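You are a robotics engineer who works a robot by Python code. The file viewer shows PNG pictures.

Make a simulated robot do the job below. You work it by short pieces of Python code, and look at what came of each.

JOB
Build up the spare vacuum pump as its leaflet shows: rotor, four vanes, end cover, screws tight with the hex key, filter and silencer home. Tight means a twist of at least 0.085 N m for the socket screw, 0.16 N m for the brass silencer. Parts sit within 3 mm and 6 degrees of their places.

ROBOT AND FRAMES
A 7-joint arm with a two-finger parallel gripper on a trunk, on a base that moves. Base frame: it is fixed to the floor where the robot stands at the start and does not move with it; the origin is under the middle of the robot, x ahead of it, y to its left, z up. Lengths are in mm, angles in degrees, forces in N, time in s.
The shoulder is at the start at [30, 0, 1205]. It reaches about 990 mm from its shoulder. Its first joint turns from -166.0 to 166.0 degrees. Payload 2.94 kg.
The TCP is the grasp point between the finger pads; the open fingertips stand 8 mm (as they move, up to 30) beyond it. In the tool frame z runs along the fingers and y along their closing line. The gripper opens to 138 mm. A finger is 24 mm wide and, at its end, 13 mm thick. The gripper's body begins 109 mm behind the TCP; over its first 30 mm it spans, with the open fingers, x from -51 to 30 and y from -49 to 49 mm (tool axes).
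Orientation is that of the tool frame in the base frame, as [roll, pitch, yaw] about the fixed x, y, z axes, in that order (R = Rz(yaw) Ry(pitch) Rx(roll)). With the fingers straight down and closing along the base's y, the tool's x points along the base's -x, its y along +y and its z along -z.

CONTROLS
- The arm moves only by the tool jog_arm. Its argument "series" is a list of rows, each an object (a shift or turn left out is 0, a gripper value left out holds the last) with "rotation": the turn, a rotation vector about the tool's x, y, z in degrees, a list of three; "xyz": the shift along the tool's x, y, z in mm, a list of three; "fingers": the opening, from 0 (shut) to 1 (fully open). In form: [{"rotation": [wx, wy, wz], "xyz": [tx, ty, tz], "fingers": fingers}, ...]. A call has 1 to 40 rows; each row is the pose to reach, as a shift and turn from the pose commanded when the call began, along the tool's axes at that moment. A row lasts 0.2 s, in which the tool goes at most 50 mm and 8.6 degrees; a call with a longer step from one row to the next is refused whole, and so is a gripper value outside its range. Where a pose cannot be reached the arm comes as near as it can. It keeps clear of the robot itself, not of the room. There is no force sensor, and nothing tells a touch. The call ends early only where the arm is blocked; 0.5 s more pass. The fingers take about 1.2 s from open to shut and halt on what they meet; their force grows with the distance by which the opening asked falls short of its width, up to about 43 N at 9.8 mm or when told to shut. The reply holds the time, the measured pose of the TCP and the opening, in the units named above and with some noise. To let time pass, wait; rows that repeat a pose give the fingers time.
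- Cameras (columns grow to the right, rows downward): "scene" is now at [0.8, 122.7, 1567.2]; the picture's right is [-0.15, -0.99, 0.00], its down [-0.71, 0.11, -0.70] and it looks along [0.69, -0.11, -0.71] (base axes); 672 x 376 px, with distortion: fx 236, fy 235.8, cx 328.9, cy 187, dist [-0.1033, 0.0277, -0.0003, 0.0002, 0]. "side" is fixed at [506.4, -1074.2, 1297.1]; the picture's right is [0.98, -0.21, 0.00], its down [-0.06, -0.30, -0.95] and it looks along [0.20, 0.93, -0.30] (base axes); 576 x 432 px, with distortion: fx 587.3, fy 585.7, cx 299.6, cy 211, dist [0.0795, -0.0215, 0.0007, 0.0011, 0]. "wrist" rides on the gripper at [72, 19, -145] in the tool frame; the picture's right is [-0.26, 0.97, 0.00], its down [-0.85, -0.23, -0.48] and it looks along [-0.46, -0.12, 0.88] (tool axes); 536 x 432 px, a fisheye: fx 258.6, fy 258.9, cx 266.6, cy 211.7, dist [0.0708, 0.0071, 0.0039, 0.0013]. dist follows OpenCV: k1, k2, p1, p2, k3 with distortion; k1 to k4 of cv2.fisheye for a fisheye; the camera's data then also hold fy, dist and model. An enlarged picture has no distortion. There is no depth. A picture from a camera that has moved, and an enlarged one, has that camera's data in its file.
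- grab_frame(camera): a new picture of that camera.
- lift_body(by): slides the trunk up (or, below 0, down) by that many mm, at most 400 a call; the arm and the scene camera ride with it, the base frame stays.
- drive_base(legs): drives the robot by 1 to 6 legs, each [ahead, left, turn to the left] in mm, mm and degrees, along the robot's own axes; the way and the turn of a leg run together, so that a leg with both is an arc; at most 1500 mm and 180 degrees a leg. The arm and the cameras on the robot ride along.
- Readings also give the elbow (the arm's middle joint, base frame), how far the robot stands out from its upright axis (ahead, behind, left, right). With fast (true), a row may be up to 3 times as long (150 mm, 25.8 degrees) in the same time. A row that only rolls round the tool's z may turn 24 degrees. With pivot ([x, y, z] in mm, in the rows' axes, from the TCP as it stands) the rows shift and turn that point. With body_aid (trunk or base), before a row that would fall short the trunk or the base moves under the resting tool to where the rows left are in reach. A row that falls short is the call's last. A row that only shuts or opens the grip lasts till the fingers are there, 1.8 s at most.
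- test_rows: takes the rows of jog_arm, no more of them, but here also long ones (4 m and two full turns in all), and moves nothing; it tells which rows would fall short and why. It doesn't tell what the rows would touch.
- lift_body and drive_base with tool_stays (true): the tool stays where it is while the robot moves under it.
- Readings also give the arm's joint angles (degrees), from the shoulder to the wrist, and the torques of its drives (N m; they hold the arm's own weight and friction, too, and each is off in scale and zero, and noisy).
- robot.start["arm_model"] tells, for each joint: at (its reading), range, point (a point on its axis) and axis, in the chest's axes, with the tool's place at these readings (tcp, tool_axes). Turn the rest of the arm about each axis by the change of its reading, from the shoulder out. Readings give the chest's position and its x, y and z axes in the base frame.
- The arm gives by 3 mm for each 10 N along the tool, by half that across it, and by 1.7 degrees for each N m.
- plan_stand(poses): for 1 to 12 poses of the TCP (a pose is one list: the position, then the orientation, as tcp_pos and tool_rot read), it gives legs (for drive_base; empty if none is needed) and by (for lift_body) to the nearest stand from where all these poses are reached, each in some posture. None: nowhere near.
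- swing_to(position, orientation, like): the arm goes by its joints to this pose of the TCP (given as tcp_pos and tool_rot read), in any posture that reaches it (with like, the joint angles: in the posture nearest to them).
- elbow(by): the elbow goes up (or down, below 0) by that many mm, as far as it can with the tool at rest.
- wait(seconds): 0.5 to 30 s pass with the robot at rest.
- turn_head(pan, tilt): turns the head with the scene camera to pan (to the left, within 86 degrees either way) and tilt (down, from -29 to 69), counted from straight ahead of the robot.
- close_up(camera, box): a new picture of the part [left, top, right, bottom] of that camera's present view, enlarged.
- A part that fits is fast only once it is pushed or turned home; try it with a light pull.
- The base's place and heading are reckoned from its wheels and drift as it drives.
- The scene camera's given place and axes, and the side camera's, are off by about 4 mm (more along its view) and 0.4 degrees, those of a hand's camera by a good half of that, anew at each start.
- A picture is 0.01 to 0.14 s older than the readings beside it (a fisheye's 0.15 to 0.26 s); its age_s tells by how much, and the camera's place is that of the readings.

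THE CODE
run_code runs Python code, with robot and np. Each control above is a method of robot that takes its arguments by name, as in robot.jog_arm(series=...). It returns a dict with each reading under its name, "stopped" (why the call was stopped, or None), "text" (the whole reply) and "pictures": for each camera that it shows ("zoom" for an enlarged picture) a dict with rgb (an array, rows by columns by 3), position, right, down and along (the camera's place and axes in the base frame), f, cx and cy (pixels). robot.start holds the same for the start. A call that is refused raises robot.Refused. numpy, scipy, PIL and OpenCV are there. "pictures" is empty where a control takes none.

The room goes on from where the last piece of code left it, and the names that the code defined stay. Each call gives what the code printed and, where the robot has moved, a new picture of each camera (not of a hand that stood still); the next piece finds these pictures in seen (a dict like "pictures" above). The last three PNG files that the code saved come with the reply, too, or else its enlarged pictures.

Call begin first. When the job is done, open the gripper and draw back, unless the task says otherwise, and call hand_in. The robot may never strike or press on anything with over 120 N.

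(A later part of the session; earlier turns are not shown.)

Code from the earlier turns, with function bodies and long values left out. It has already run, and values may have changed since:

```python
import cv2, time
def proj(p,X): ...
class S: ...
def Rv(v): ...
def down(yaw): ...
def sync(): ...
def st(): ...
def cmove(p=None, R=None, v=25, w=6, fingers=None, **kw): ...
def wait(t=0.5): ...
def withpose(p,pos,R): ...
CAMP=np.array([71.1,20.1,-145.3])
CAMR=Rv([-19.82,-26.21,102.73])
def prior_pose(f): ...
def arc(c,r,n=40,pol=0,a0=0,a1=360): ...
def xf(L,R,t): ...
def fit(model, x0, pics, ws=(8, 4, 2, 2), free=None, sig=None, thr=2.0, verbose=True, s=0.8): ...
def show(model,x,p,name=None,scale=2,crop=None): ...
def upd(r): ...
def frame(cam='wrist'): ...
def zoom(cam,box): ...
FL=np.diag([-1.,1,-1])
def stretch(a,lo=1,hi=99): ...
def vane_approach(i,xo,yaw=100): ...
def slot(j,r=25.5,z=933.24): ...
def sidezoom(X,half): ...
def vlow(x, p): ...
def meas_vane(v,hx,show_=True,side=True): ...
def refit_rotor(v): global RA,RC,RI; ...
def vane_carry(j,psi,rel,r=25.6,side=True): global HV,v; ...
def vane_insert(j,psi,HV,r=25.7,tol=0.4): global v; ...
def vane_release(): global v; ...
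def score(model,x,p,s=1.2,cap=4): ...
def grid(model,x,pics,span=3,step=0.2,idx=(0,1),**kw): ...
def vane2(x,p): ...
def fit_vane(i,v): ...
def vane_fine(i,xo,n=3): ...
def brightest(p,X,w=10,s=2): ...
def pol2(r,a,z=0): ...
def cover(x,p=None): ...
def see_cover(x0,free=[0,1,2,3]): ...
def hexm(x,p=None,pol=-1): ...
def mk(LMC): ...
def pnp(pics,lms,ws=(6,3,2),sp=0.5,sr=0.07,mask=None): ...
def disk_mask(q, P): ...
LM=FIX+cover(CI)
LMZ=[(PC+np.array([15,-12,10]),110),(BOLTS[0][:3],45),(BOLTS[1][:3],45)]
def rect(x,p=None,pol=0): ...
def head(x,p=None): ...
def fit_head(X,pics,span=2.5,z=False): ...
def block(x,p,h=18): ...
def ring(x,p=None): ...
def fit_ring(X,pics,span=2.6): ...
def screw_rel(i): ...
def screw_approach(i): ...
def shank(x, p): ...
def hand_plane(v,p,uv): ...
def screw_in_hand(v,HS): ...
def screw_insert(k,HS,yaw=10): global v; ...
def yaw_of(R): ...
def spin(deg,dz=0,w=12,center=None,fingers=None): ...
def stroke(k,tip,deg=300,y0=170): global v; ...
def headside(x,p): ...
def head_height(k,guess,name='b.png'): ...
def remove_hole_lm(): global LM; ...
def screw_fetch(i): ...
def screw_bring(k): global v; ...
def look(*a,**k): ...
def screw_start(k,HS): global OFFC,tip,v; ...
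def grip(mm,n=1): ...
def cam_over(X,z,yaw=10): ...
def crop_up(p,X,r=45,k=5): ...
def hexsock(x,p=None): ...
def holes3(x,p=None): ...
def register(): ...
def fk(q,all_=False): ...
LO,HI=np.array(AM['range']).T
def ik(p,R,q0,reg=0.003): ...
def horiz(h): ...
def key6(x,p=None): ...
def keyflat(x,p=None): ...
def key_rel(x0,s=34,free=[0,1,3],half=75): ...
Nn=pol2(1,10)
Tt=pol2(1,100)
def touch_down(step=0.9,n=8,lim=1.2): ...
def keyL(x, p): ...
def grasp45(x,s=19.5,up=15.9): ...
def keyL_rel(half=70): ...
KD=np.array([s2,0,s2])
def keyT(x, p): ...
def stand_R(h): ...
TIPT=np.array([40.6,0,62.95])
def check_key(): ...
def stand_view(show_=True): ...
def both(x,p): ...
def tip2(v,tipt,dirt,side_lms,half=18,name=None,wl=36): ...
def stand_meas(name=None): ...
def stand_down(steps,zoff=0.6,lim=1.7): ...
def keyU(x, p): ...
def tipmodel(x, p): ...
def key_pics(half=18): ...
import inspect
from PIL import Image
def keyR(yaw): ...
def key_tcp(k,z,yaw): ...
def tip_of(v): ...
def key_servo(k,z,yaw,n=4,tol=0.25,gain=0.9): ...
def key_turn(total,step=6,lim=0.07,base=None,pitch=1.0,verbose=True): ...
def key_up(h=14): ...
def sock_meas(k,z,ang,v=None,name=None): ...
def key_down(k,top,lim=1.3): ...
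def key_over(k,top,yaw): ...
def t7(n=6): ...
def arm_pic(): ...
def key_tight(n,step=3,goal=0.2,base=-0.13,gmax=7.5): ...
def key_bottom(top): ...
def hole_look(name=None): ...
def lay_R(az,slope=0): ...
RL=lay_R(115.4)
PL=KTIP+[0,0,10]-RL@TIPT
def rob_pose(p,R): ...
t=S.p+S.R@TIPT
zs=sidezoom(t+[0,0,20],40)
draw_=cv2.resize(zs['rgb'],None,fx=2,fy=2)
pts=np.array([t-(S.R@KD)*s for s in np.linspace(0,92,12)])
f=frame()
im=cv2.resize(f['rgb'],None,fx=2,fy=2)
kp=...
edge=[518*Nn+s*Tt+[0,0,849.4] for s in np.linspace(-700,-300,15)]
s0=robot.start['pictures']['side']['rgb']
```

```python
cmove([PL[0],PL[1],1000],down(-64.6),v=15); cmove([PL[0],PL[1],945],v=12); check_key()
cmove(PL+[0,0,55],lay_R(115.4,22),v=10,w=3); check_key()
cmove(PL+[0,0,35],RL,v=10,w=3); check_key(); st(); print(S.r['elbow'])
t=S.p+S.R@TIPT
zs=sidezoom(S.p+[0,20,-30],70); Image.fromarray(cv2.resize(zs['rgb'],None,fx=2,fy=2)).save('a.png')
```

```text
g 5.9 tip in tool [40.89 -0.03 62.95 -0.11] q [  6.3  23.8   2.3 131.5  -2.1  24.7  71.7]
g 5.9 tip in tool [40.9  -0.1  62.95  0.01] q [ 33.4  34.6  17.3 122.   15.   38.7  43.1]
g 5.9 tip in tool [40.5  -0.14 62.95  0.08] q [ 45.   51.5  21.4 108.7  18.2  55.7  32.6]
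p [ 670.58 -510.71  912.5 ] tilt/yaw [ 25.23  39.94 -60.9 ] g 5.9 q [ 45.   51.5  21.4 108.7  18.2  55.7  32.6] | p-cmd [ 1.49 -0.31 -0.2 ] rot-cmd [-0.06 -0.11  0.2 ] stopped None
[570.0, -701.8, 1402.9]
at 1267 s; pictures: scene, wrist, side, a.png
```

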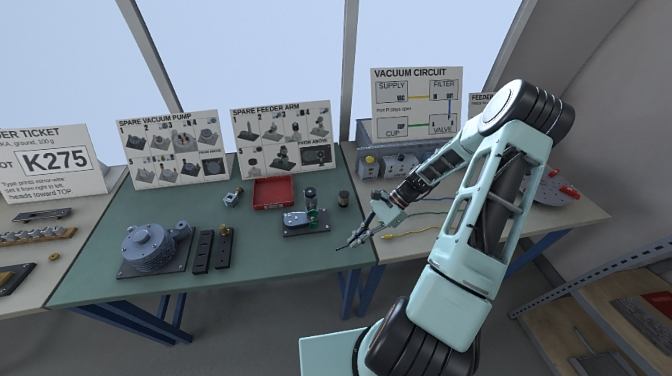

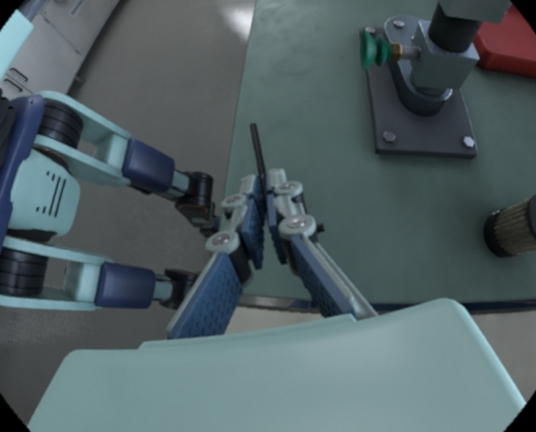

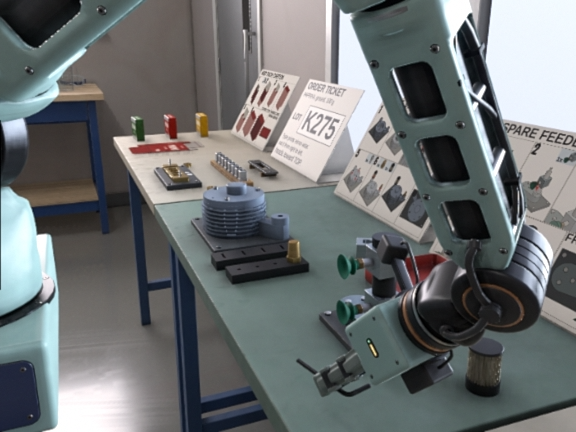

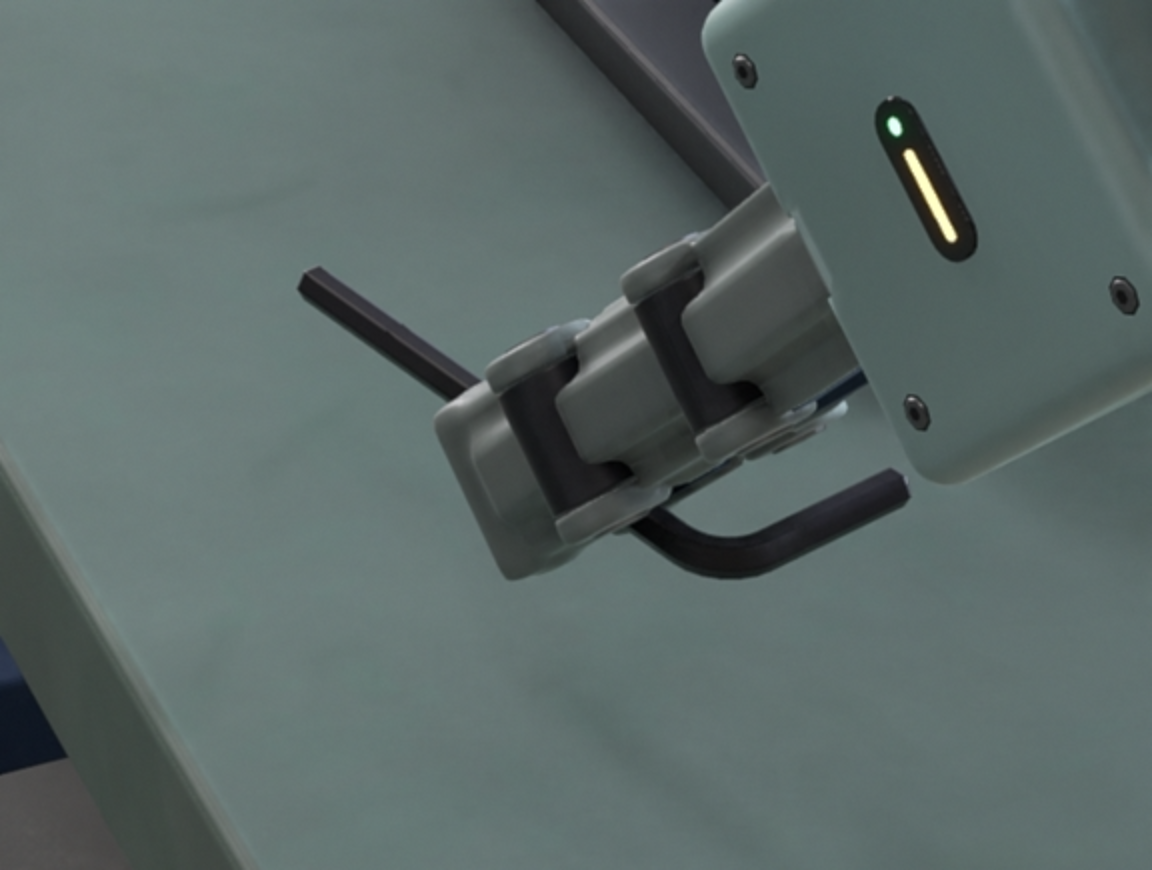

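```python
RL2=lay_R(115.4,6)
cmove(PL+[-2,0,14],RL2,v=6,w=3); wait(0.5); t0=S.tq.copy()
for dz in (5,3,2,1.2):
    cmove(S.cp+[0,0,-dz],v=2); d=S.tq-t0; print(S.cp[2],S.p[2],d[[1,3,5]])
    if d[1]>1.3: break
grip(9.5); wait(0.5); grip(15); wait(0.5)
cmove(S.cp+[0,0,30],v=6); cmove(S.cp+[0,0,70],down(-64.6),v=12,w=6); st()
f=frame('side'); a=cv2.resize(f['rgb'][330:432,250:420],None,fx=4,fy=4,interpolation=cv2.INTER_CUBIC); b=cv2.resize(s0[330:432,250:420],None,fx=4,fy=4,interpolation=cv2.INTER_CUBIC)
Image.fromarray(np.hstack([b,a])).save('a.png')
```

```text
886.7038365595193 888.0000000000002 [ 0.1   0.32 -0.14]
883.7038365595193 884.4000000000002 [ 0.65  0.15 -0.01]
881.7038365595193 882.7000000000003 [-0.19  0.15 -0.17]
880.5038365595193 882.7000000000003 [ 0.31  0.73 -0.16]
p [ 667.08 -509.9   981.3 ] tilt/yaw [  0.32  -0.08 -64.53] g 14.8 q [  9.3  18.    5.5 131.6  -3.   30.1  72.6] | p-cmd [-0.01  0.49  0.8 ] rot-cmd [ 0.22 -0.23  0.07] stopped None
at 1277 s; pictures: scene, wrist, side, a.png
```

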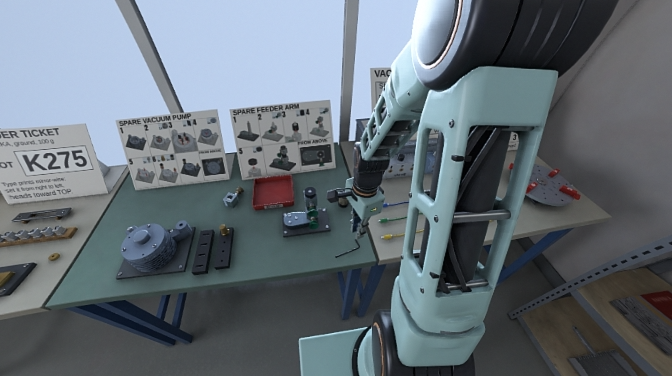

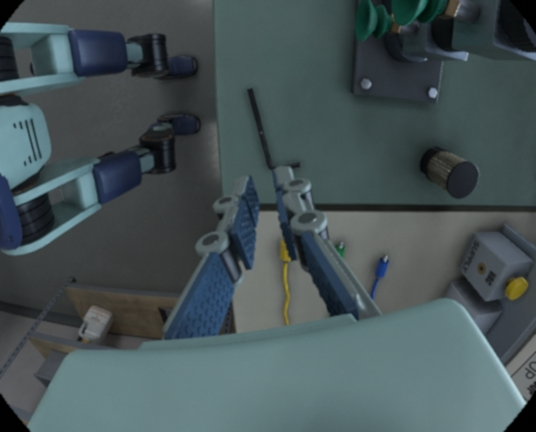

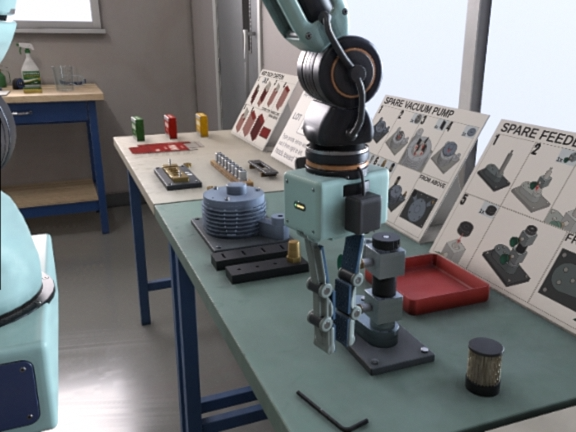

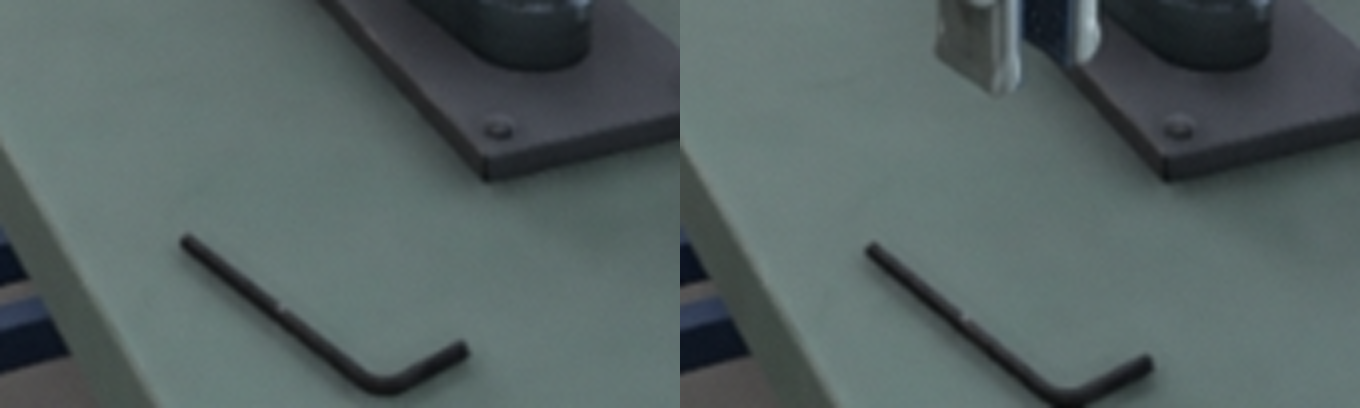

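```python
cmove([700,-510,1040],v=20); cmove([850,-490,1010],down(10),v=20,w=6,fingers=75/138); st()
FG=np.array([875,-478,880.])
v=look([(FG,55)],lmz=[]); zs=sidezoom(FG,42)
Image.fromarray(cv2.resize(stretch(v.Z[0]['rgb']),None,fx=2,fy=2,interpolation=cv2.INTER_CUBIC)).save('a.png'); Image.fromarray(cv2.resize(zs['rgb'],None,fx=2,fy=2,interpolation=cv2.INTER_CUBIC)).save('b.png')
```

```text
p [ 850.83 -490.02 1009.5 ] tilt/yaw [-0.01  0.1   9.97] g 75.1 q [ 18.4  38.1  20.3  92.3 -15.6  52.7   7. ] | p-cmd [ 0.83 -0.02 -0.5 ] rot-cmd [-0.02  0.1  -0.03] stopped None
look n 0 med 0.00 d [0. 0. 0. 0. 0. 0.] true tcp [ 850.15 -490.06 1009.76] true-cmd [ 0.15 -0.06 -0.24] [-0.01  0.03  0.03]
at 1282 s; pictures: scene, wrist, side, a.png, b.png
```

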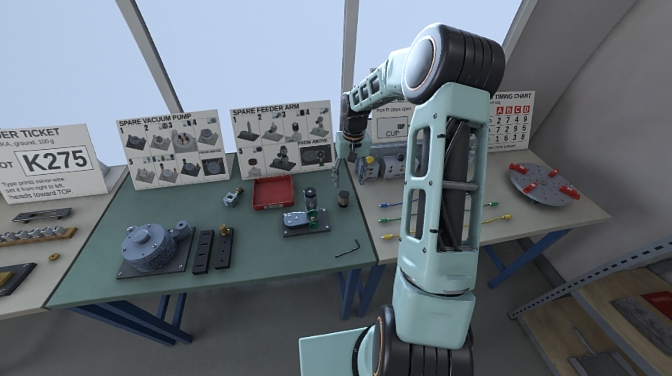

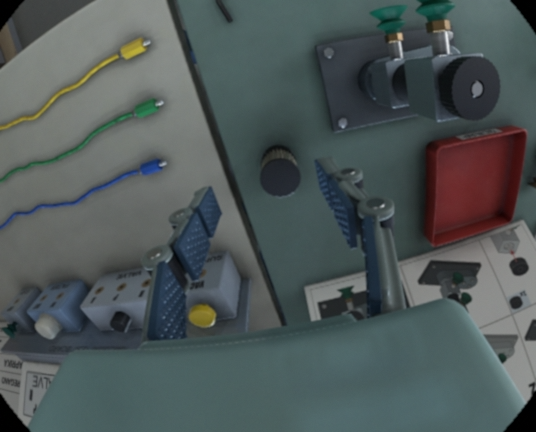

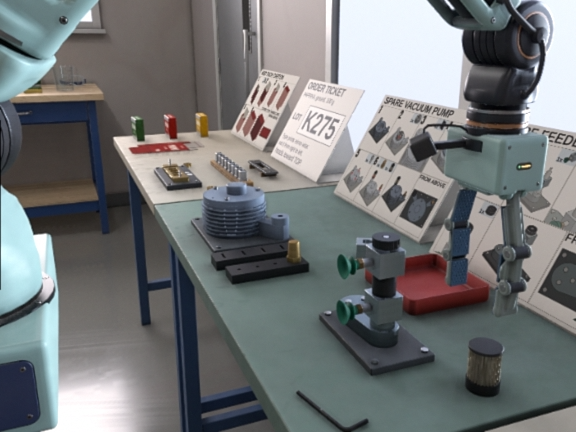

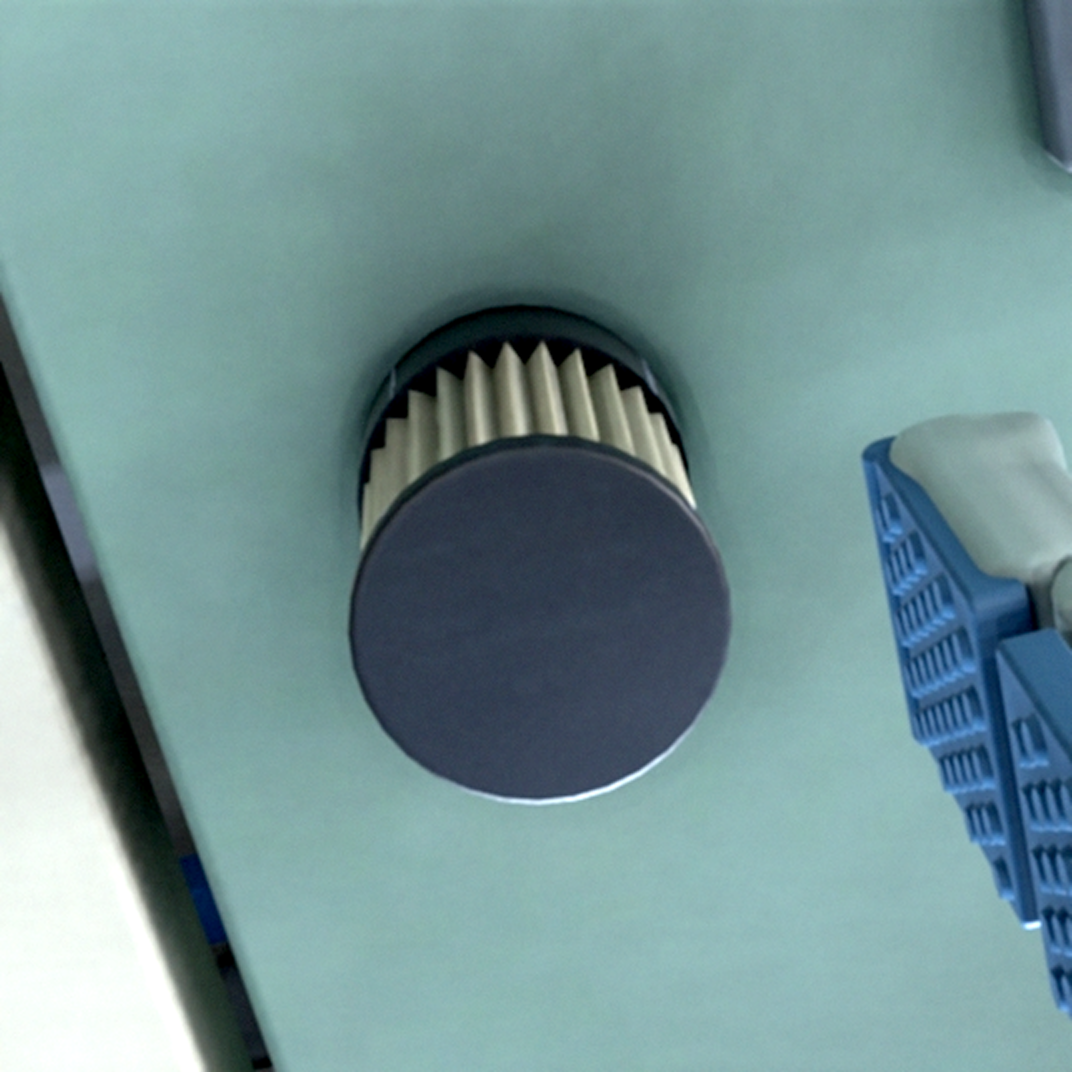

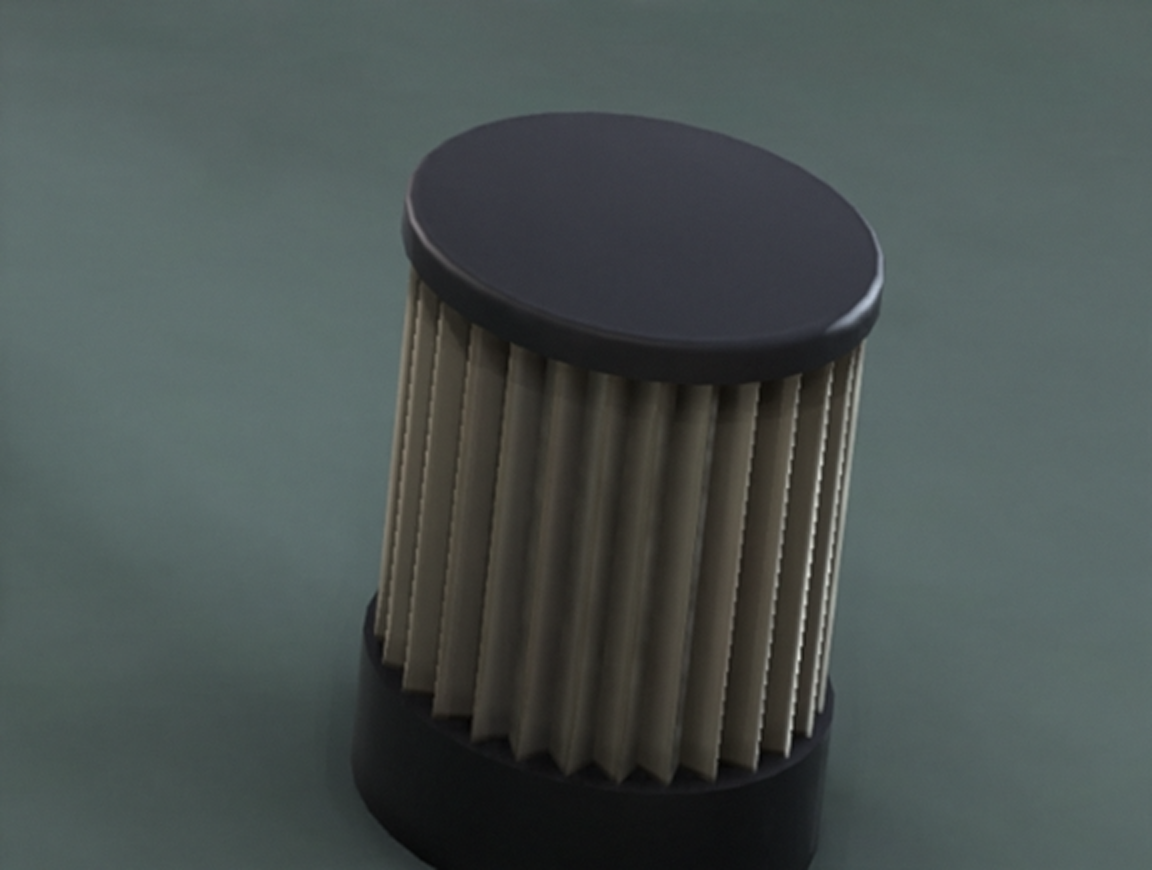

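```python
def filt(x,p):   # base centre xyz, yaw(unused), lean x,y, r, h
    R=Rv([x[4],x[5],0]); t=np.array(x[:3]); c=R.T@(np.array(p['position'])-t); a=np.degrees(np.arctan2(c[1],c[0])); r,h=x[6],x[7]
    L=[arc([0,0,h-0.4],r-0.2,40,0,a+filt.far,a+360-filt.far),arc([0,0,h-filt.cap],r,20,0,a-filt.near,a+filt.near),arc([0,0,0],r,30,0,a-filt.near,a+filt.near)]
    return xf(L,R,t)
filt.cap=4.5; filt.far=90; filt.near=60
zs=sidezoom(FG+[0,0,-4],50)
xs=fit(filt,[873,-482,849.4,0,0,0,20,60],[zs],ws=(40,25,12,6,3),free=[0,1,6,7],thr=1.0)
show(filt,xs,zs,'b.png')
xw=fit(filt,xs,[v.Z[0]],ws=(30,15,8,4,2),free=[0,1],thr=1.0)
xw2=fit(filt,xw,[v.Z[0]],ws=(4,2),free=[0,1,6,7],thr=1.0)
show(filt,xw,dict(v.Z[0],rgb=stretch(v.Z[0]['rgb'])),'a.png')
```

```text
fit [ 871.92 -489.84  849.4     0.      0.      0.     20.59   60.65] n 87 / 90 med 0.19
fit [ 872.71 -477.85  849.4     0.      0.      0.     20.59   60.65] n 81 / 90 med 0.67
fit [ 872.73 -477.89  849.4     0.      0.      0.     20.64   60.69] n 88 / 90 med 0.81
at 1282 s; pictures: b.png, a.png
```

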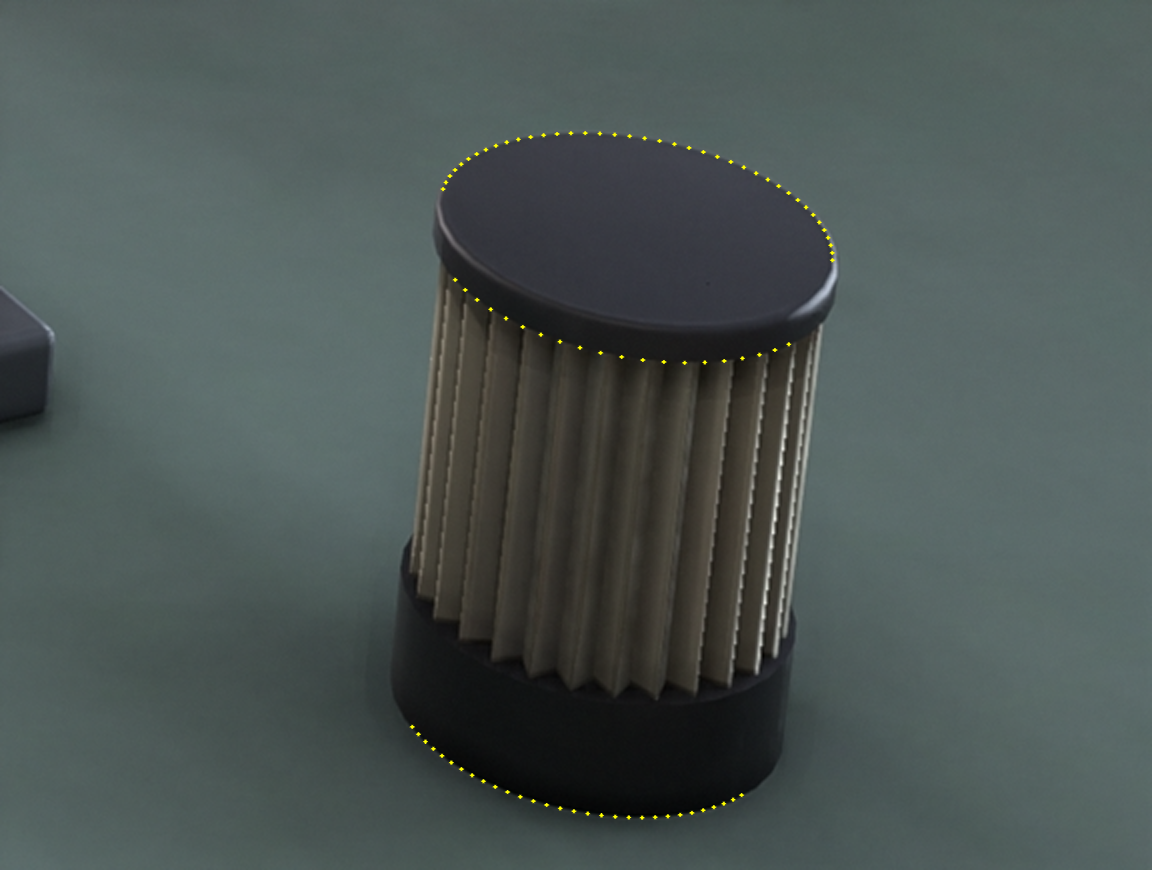

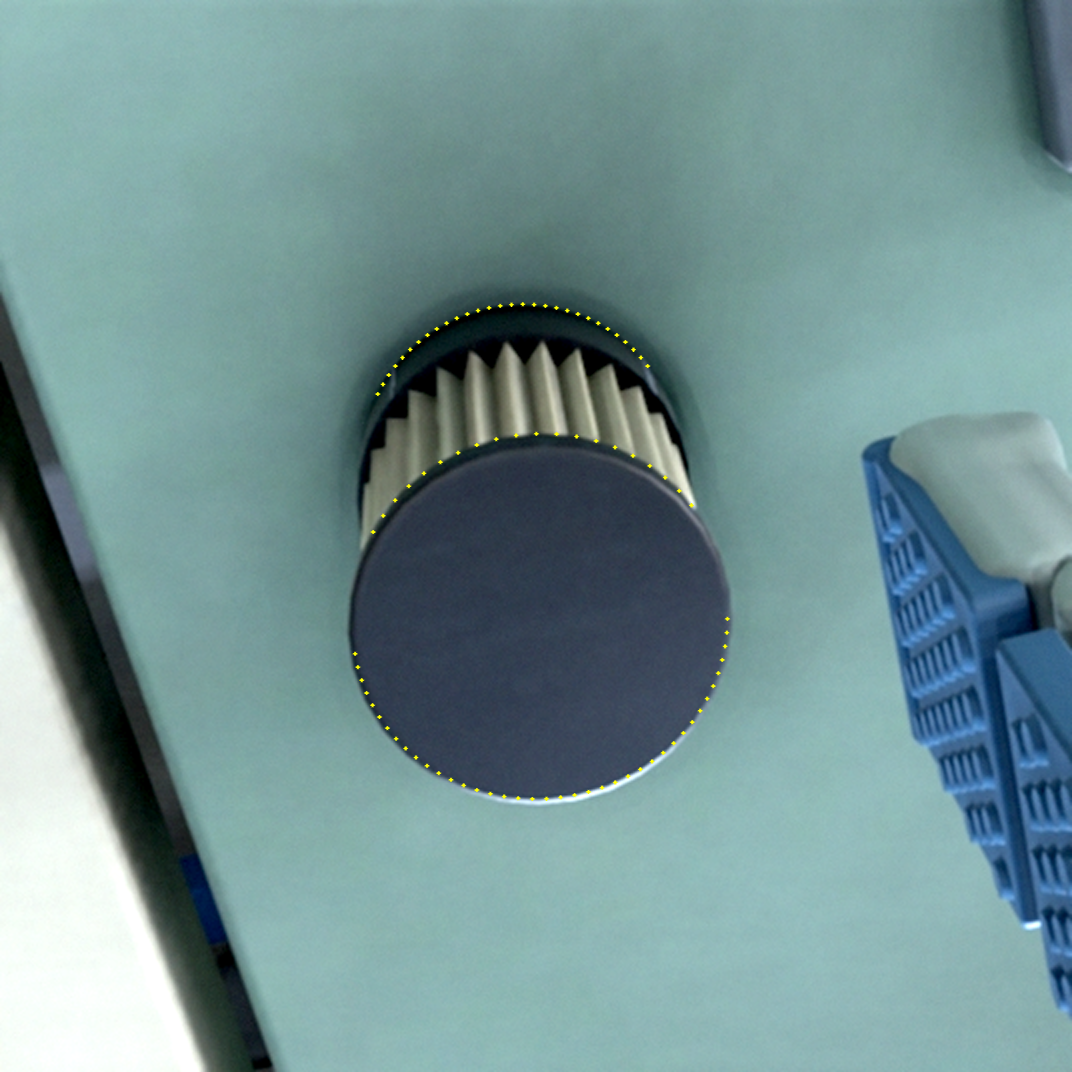

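```python
FX=xw2.copy(); FX[6:8]=[20.7,60.7]
grip(60)
cmove([FX[0],FX[1],955],down(10),v=12)
v=look([(FX[:3]+[0,0,35],60)],lmz=[])
FX=fit(filt,FX,[v.Z[0]],ws=(14,8,4,2),free=[0,1],thr=1.0)
tgt=np.array([FX[0],FX[1],908.0])
cmove(S.cp+(tgt+[0,0,20]-v.p),v=8)
v=look([(FX[:3]+[0,0,35],70)],lmz=[]); FX=fit(filt,FX,[v.Z[0]],ws=(8,4,2),free=[0,1],thr=1.0); tgt[:2]=FX[:2]
cmove(S.cp+(tgt-v.p),v=6)
v=look([(FX[:3]+[0,0,35],75)],lmz=[]); FX=fit(filt,FX,[v.Z[0]],ws=(8,4,2),free=[0,1],thr=1.0); print('filter-tcp',FX[:3]-v.p)
show(filt,FX,dict(v.Z[0],rgb=stretch(v.Z[0]['rgb'])),'a.png'); Image.fromarray(sidezoom(FG+[0,-10,10],50)['rgb']).save('b.png')
```

```text
look n 0 med 0.00 d [0. 0. 0. 0. 0. 0.] true tcp [ 873.67 -480.38  954.54] true-cmd [ 0.94 -2.49 -0.46] [0.06 0.11 0.01]
fit [ 872.52 -478.46  849.4     0.      0.      0.     20.7    60.7 ] n 84 / 90 med 1.00
look n 0 med 0.00 d [0. 0. 0. 0. 0. 0.] true tcp [ 872.71 -476.03  927.84] true-cmd [ 1.13 -0.05 -0.62] [-0.03  0.05  0.02]
fit [ 872.66 -477.66  849.4     0.      0.      0.     20.7    60.7 ] n 84 / 90 med 1.02
look n 0 med 0.00 d [0. 0. 0. 0. 0. 0.] true tcp [ 871.98 -477.86  909.88] true-cmd [ 0.45 -0.25  1.26] [ 0.06  0.11 -0.07]
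fit [ 872.65 -478.24  849.4     0.      0.      0.     20.7    60.7 ] n 70 / 90 med 1.22
filter-tcp [  0.67  -0.39 -60.48]
at 1288 s; pictures: scene, wrist, side, a.png, b.png
```

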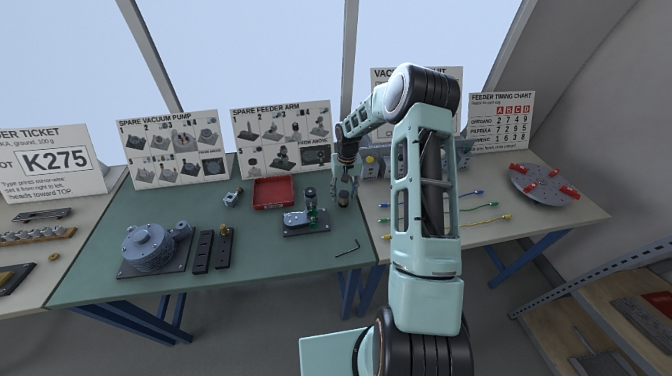

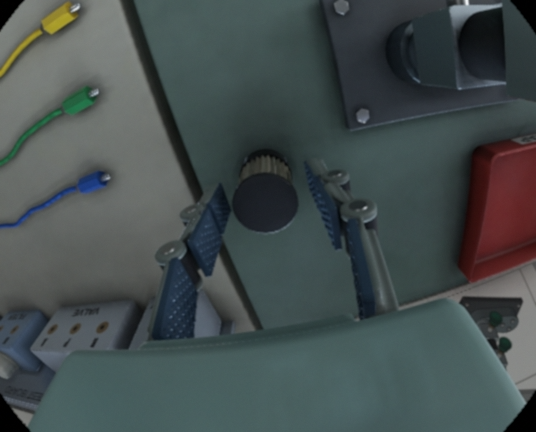

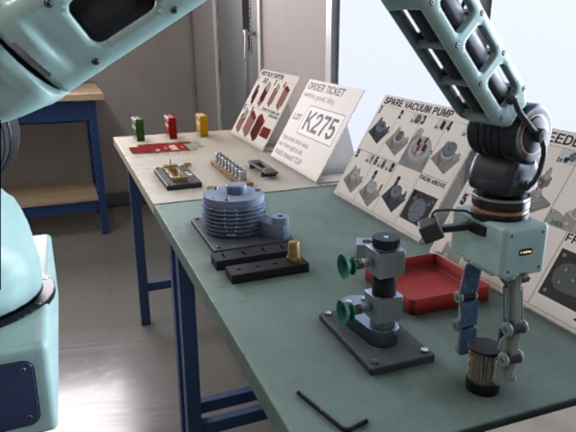

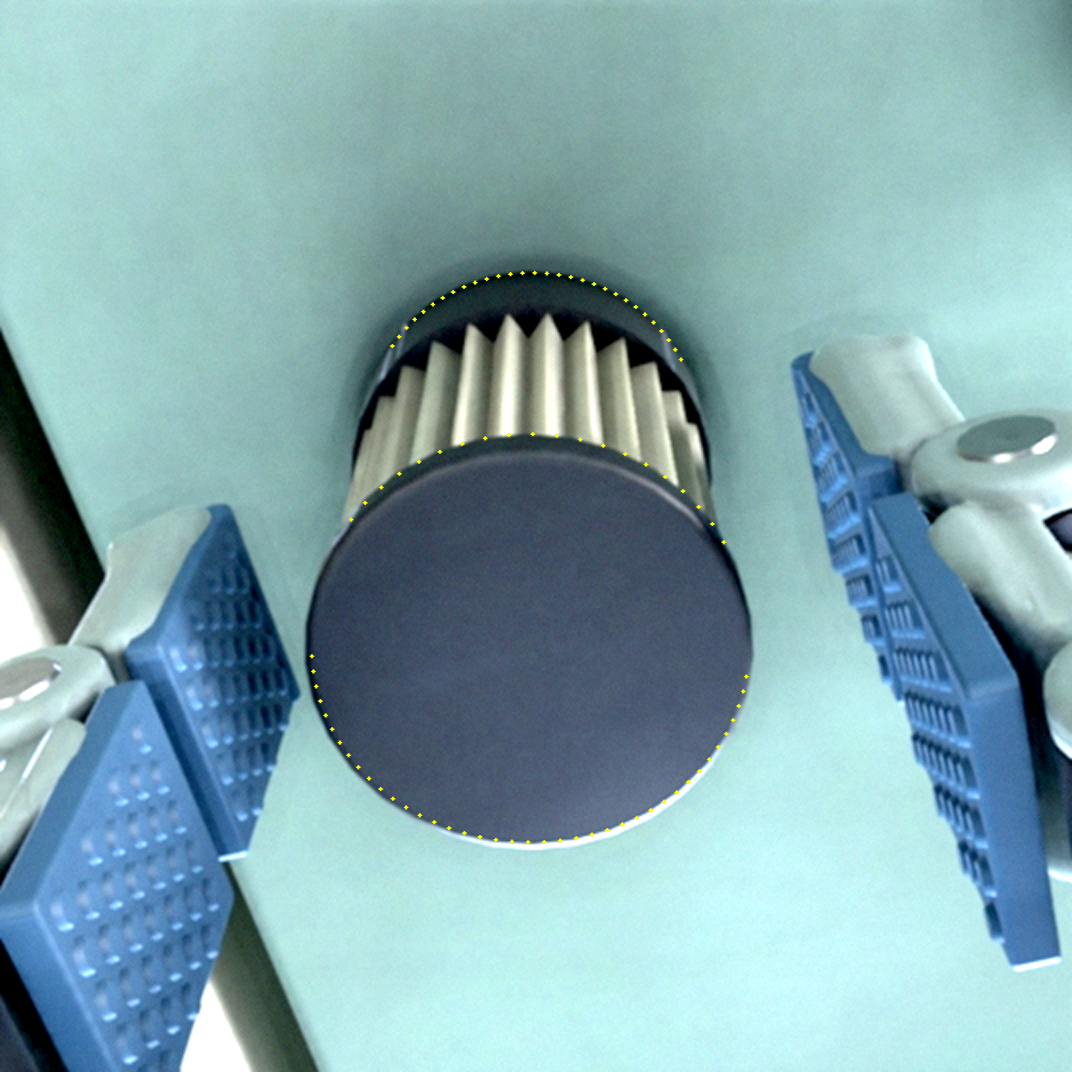

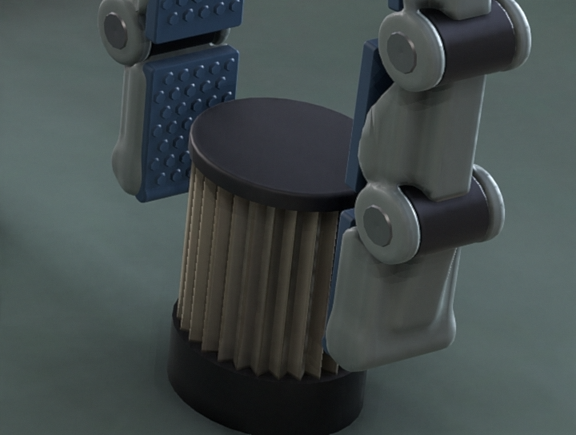

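```python
cmove(S.cp+[0.6,-0.3,2.5],v=2)
grip(46); print(S.g); grip(33.5); wait(0.5); print('g',S.g)
v=look([(FX[:3]+[0,0,35],75)],lmz=[]); F1=fit(filt,FX,[v.Z[0]],ws=(8,4,2),free=[0,1,4,5],thr=1.0); print('filter-tcp',F1[:3]-v.p)
hx0=np.array([*((v.R@FL).T@(F1[:3]-v.p)),0,0,0,20.7,60.7]); print(hx0)
cmove(S.cp+[0,0,30],v=6)
BOXF=[190,115,345,270]
def filt_held(hx,name=None,free=(0,1,2,4,5)):
    z=zoom('wrist',BOXF); F=np.diag([-1.,1,-1]); p=withpose(z,F@CAMP,F@CAMR)
    x=fit(filt,hx,[p],ws=(8,4,2),free=list(free),thr=1.0)
    if name: show(filt,x,dict(p,rgb=stretch(p['rgb'])),name)
    return x
wait(0.5); HF=filt_held(hx0,'a.png'); print('g',S.g)
Image.fromarray(sidezoom(FG+[0,-10,40],50)['rgb']).save('b.png')
```

```text
46.2
g 41.0
look n 0 med 0.00 d [0. 0. 0. 0. 0. 0.] true tcp [ 873.66 -476.97  910.27] true-cmd [ 1.53  0.94 -0.86] [ 0.13  0.15 -0.09]
fit [ 872.56 -476.92  849.4     0.      0.39    0.12   20.7    60.7 ] n 82 / 90 med 0.97
filter-tcp [ -1.1    0.05 -60.87]
[ -0.94   0.07 -60.87   0.     0.     0.    20.7   60.7 ]
fit [ -0.72  -0.07 -61.47   0.     0.14  -0.01  20.7   60.7 ] n 79 / 90 med 0.72
g 41.0
at 1293 s; pictures: scene, wrist, side, a.png, b.png
```

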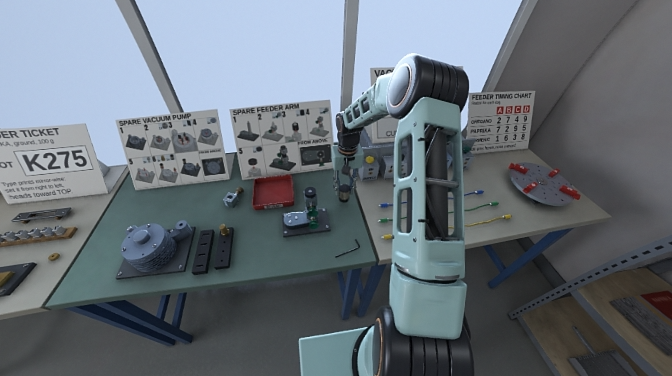

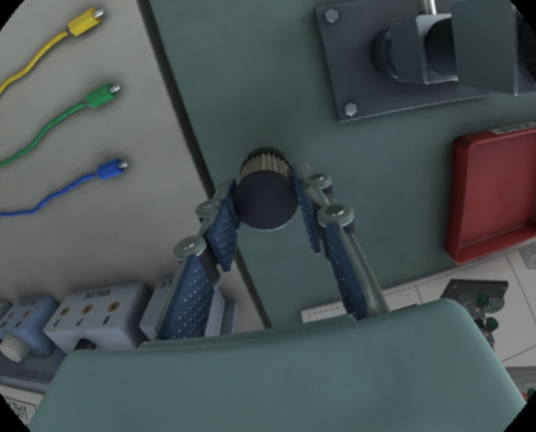

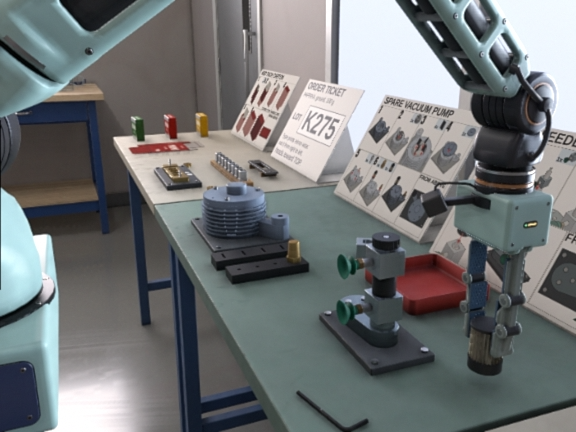

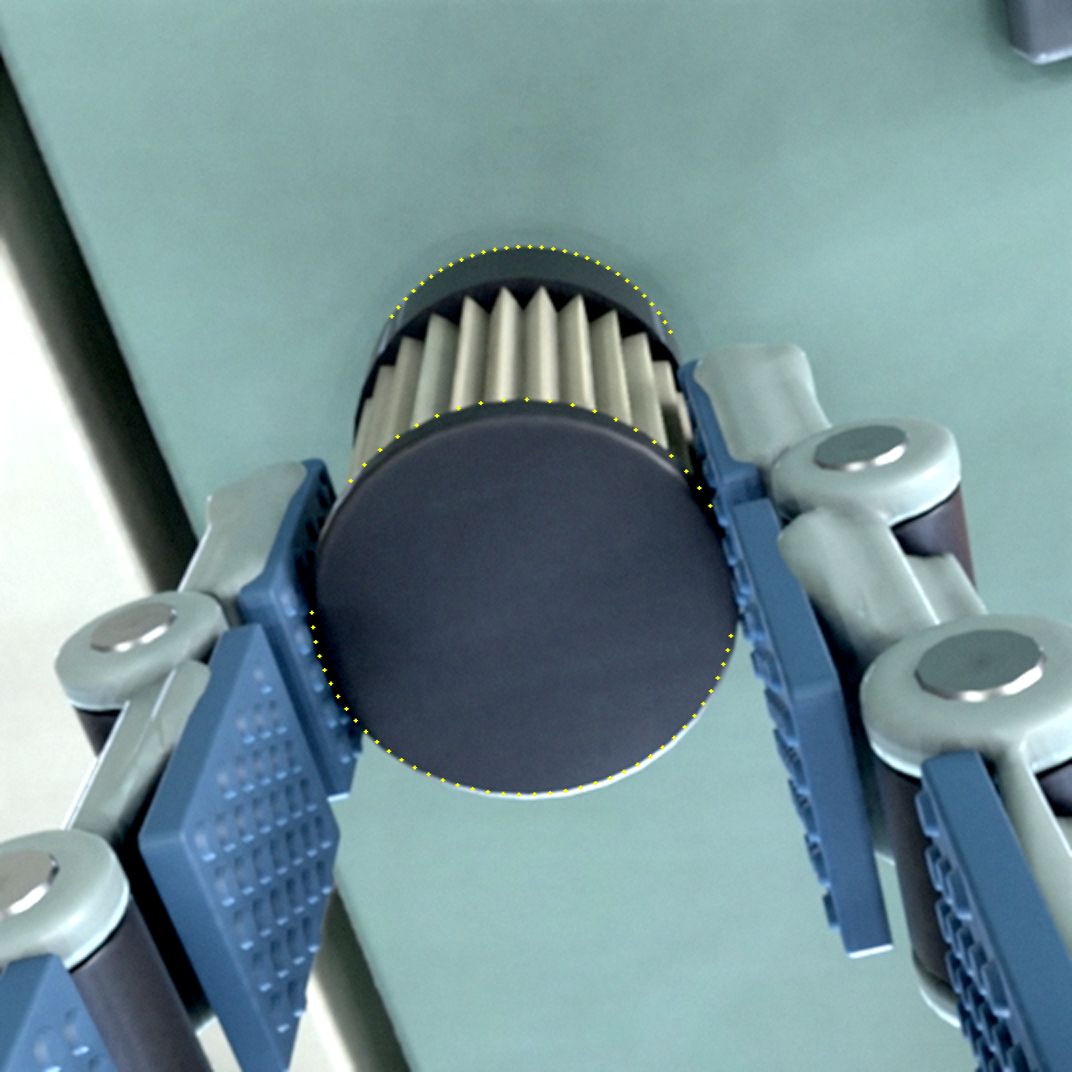

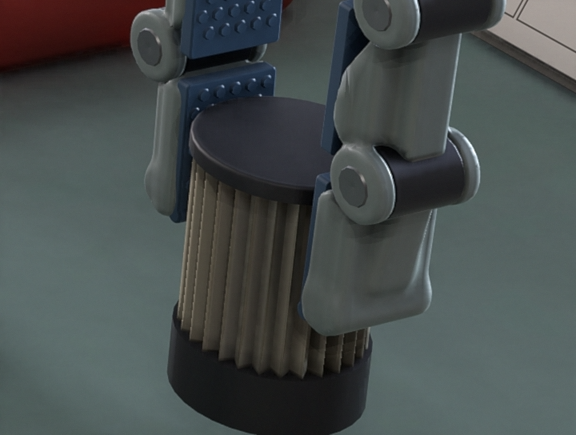

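```python
cmove([S.cp[0]-20,S.cp[1],1040],v=20); cmove([730,-500,1120],v=20); st()
upd(robot.drive_base(legs=[[-8,550,0]])); print(S.r['stopped']); sync(); st(); print(S.r['robot x, y, heading'])
cmove([640,140,1075],down(10),v=20); st()
f=frame(); im=show(lambda x,p:LM,None,f,'a.png'); HF=filt_held(HF)
```

```text
p [ 730.4  -501.04 1121.2 ] tilt/yaw [-0.01  0.1   9.97] g 41.0 q [ 25.   11.7  24.  111.6  -5.6  57.8   1. ] | p-cmd [ 0.4  -1.04  1.2 ] rot-cmd [-0.02  0.1  -0.03] stopped None
None
p [ 639.94   43.76 1120.8 ] tilt/yaw [-0.1  -0.01  9.47] g 41.0 q [ 24.9  11.8  24.  111.5  -5.7  57.9   1.1] | p-cmd [0. 0. 0.] rot-cmd [0. 0. 0.] stopped None
[196.4, 1.3, 9.1]
p [ 639.27  142.07 1074.3 ] tilt/yaw [0.38 0.23 9.97] g 41.0 q [ 12.8  19.   26.1 111.1  -9.9  52.2  17.2] | p-cmd [-0.73  2.07 -0.7 ] rot-cmd [ 0.36  0.27 -0.03] stopped None
fit [ -0.71  -0.04 -61.46   0.     0.18  -0.03  20.7   60.7 ] n 83 / 90 med 0.57
at 1304 s; pictures: scene, wrist, side, a.png
```

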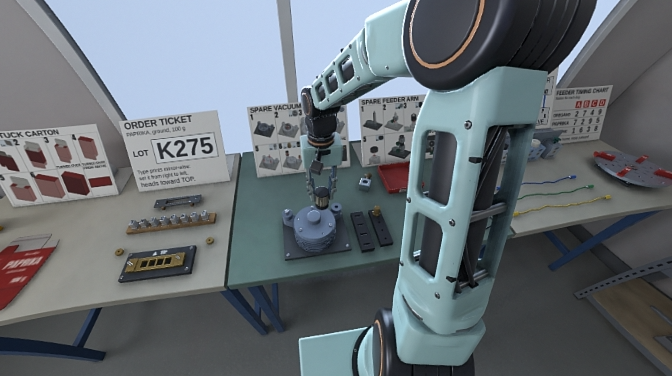

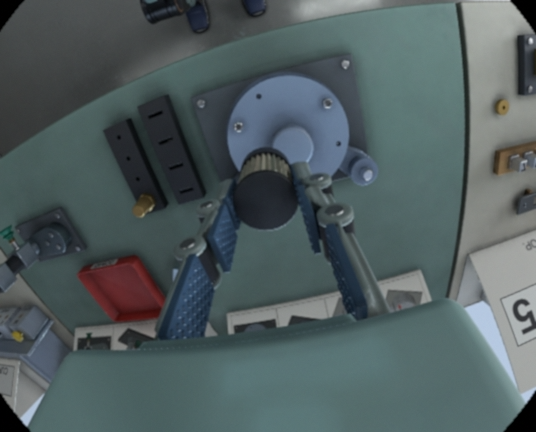

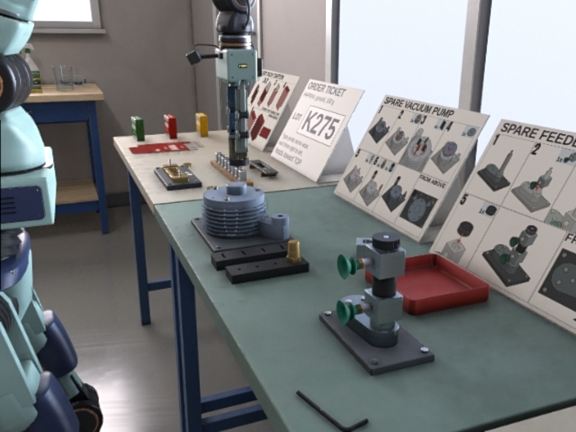

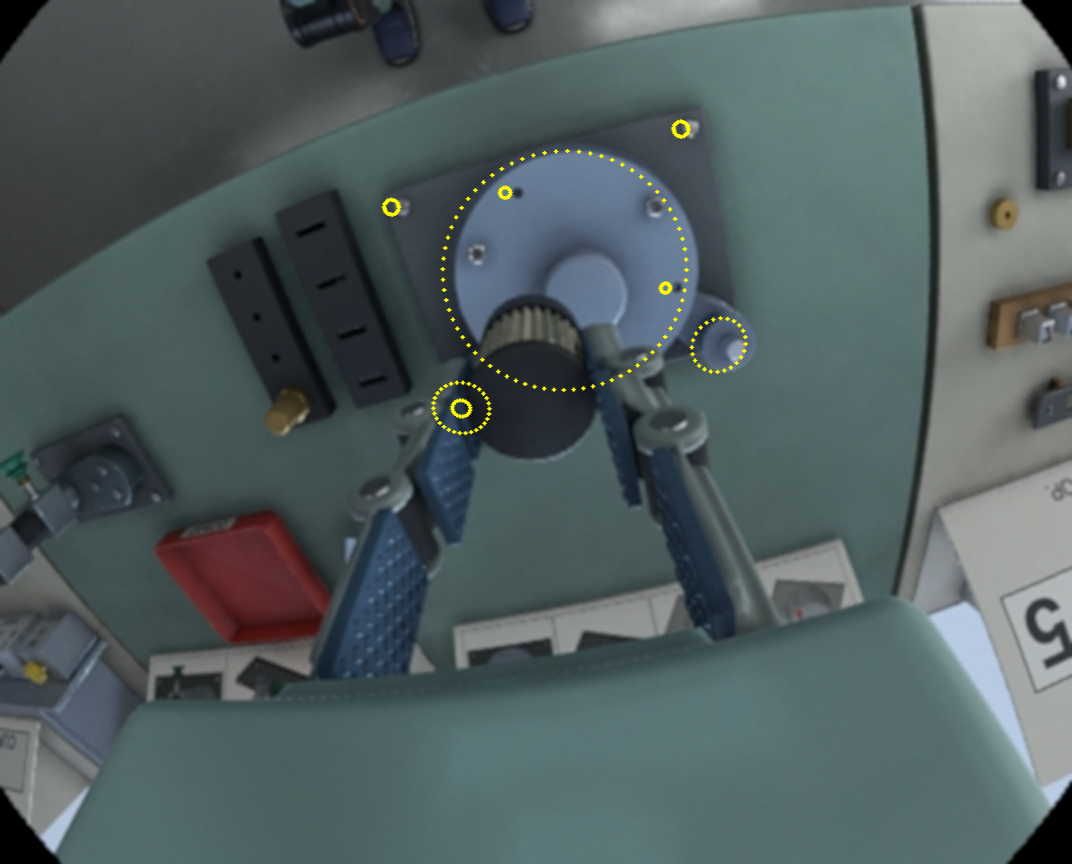

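```python
cmove([760,190,1060],down(10),v=20); st()
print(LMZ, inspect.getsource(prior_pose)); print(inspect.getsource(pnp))
q=register()
v=look(); show(lambda x,p:LM,None,v.L[0],'a.png')
```

```text
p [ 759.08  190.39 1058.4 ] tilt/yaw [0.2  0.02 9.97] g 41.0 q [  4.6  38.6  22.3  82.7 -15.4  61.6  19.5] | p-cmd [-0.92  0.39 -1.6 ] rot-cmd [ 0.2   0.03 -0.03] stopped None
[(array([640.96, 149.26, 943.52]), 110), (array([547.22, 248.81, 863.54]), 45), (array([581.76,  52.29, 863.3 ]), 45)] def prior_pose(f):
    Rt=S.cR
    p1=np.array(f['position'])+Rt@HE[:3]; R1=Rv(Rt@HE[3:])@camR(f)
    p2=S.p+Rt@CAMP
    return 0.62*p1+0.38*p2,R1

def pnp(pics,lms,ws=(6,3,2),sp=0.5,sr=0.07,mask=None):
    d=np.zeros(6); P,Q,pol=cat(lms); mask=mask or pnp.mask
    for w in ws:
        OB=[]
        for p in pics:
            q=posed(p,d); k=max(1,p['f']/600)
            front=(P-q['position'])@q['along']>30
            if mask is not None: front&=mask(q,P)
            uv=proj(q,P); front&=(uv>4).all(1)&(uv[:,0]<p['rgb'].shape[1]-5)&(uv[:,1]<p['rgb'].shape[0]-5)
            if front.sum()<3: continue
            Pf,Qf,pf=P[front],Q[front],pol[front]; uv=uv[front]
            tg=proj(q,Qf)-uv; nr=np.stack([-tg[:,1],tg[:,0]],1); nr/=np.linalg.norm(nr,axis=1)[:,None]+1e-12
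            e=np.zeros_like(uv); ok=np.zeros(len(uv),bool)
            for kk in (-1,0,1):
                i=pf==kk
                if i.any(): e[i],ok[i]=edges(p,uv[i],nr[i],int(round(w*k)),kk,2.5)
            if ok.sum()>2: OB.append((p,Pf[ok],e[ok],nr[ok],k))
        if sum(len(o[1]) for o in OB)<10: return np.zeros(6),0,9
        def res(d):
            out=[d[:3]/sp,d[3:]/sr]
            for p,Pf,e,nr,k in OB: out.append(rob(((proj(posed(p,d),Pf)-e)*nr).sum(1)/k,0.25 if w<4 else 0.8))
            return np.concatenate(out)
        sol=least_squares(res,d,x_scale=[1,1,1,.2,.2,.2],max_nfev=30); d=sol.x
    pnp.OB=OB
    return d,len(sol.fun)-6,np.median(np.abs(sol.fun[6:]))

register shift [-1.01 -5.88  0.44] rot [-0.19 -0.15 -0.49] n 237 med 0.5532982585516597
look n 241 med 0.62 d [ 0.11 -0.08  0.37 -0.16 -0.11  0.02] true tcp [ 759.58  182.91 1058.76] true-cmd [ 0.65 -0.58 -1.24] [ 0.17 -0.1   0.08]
at 1306 s; pictures: scene, wrist, side, a.png
```

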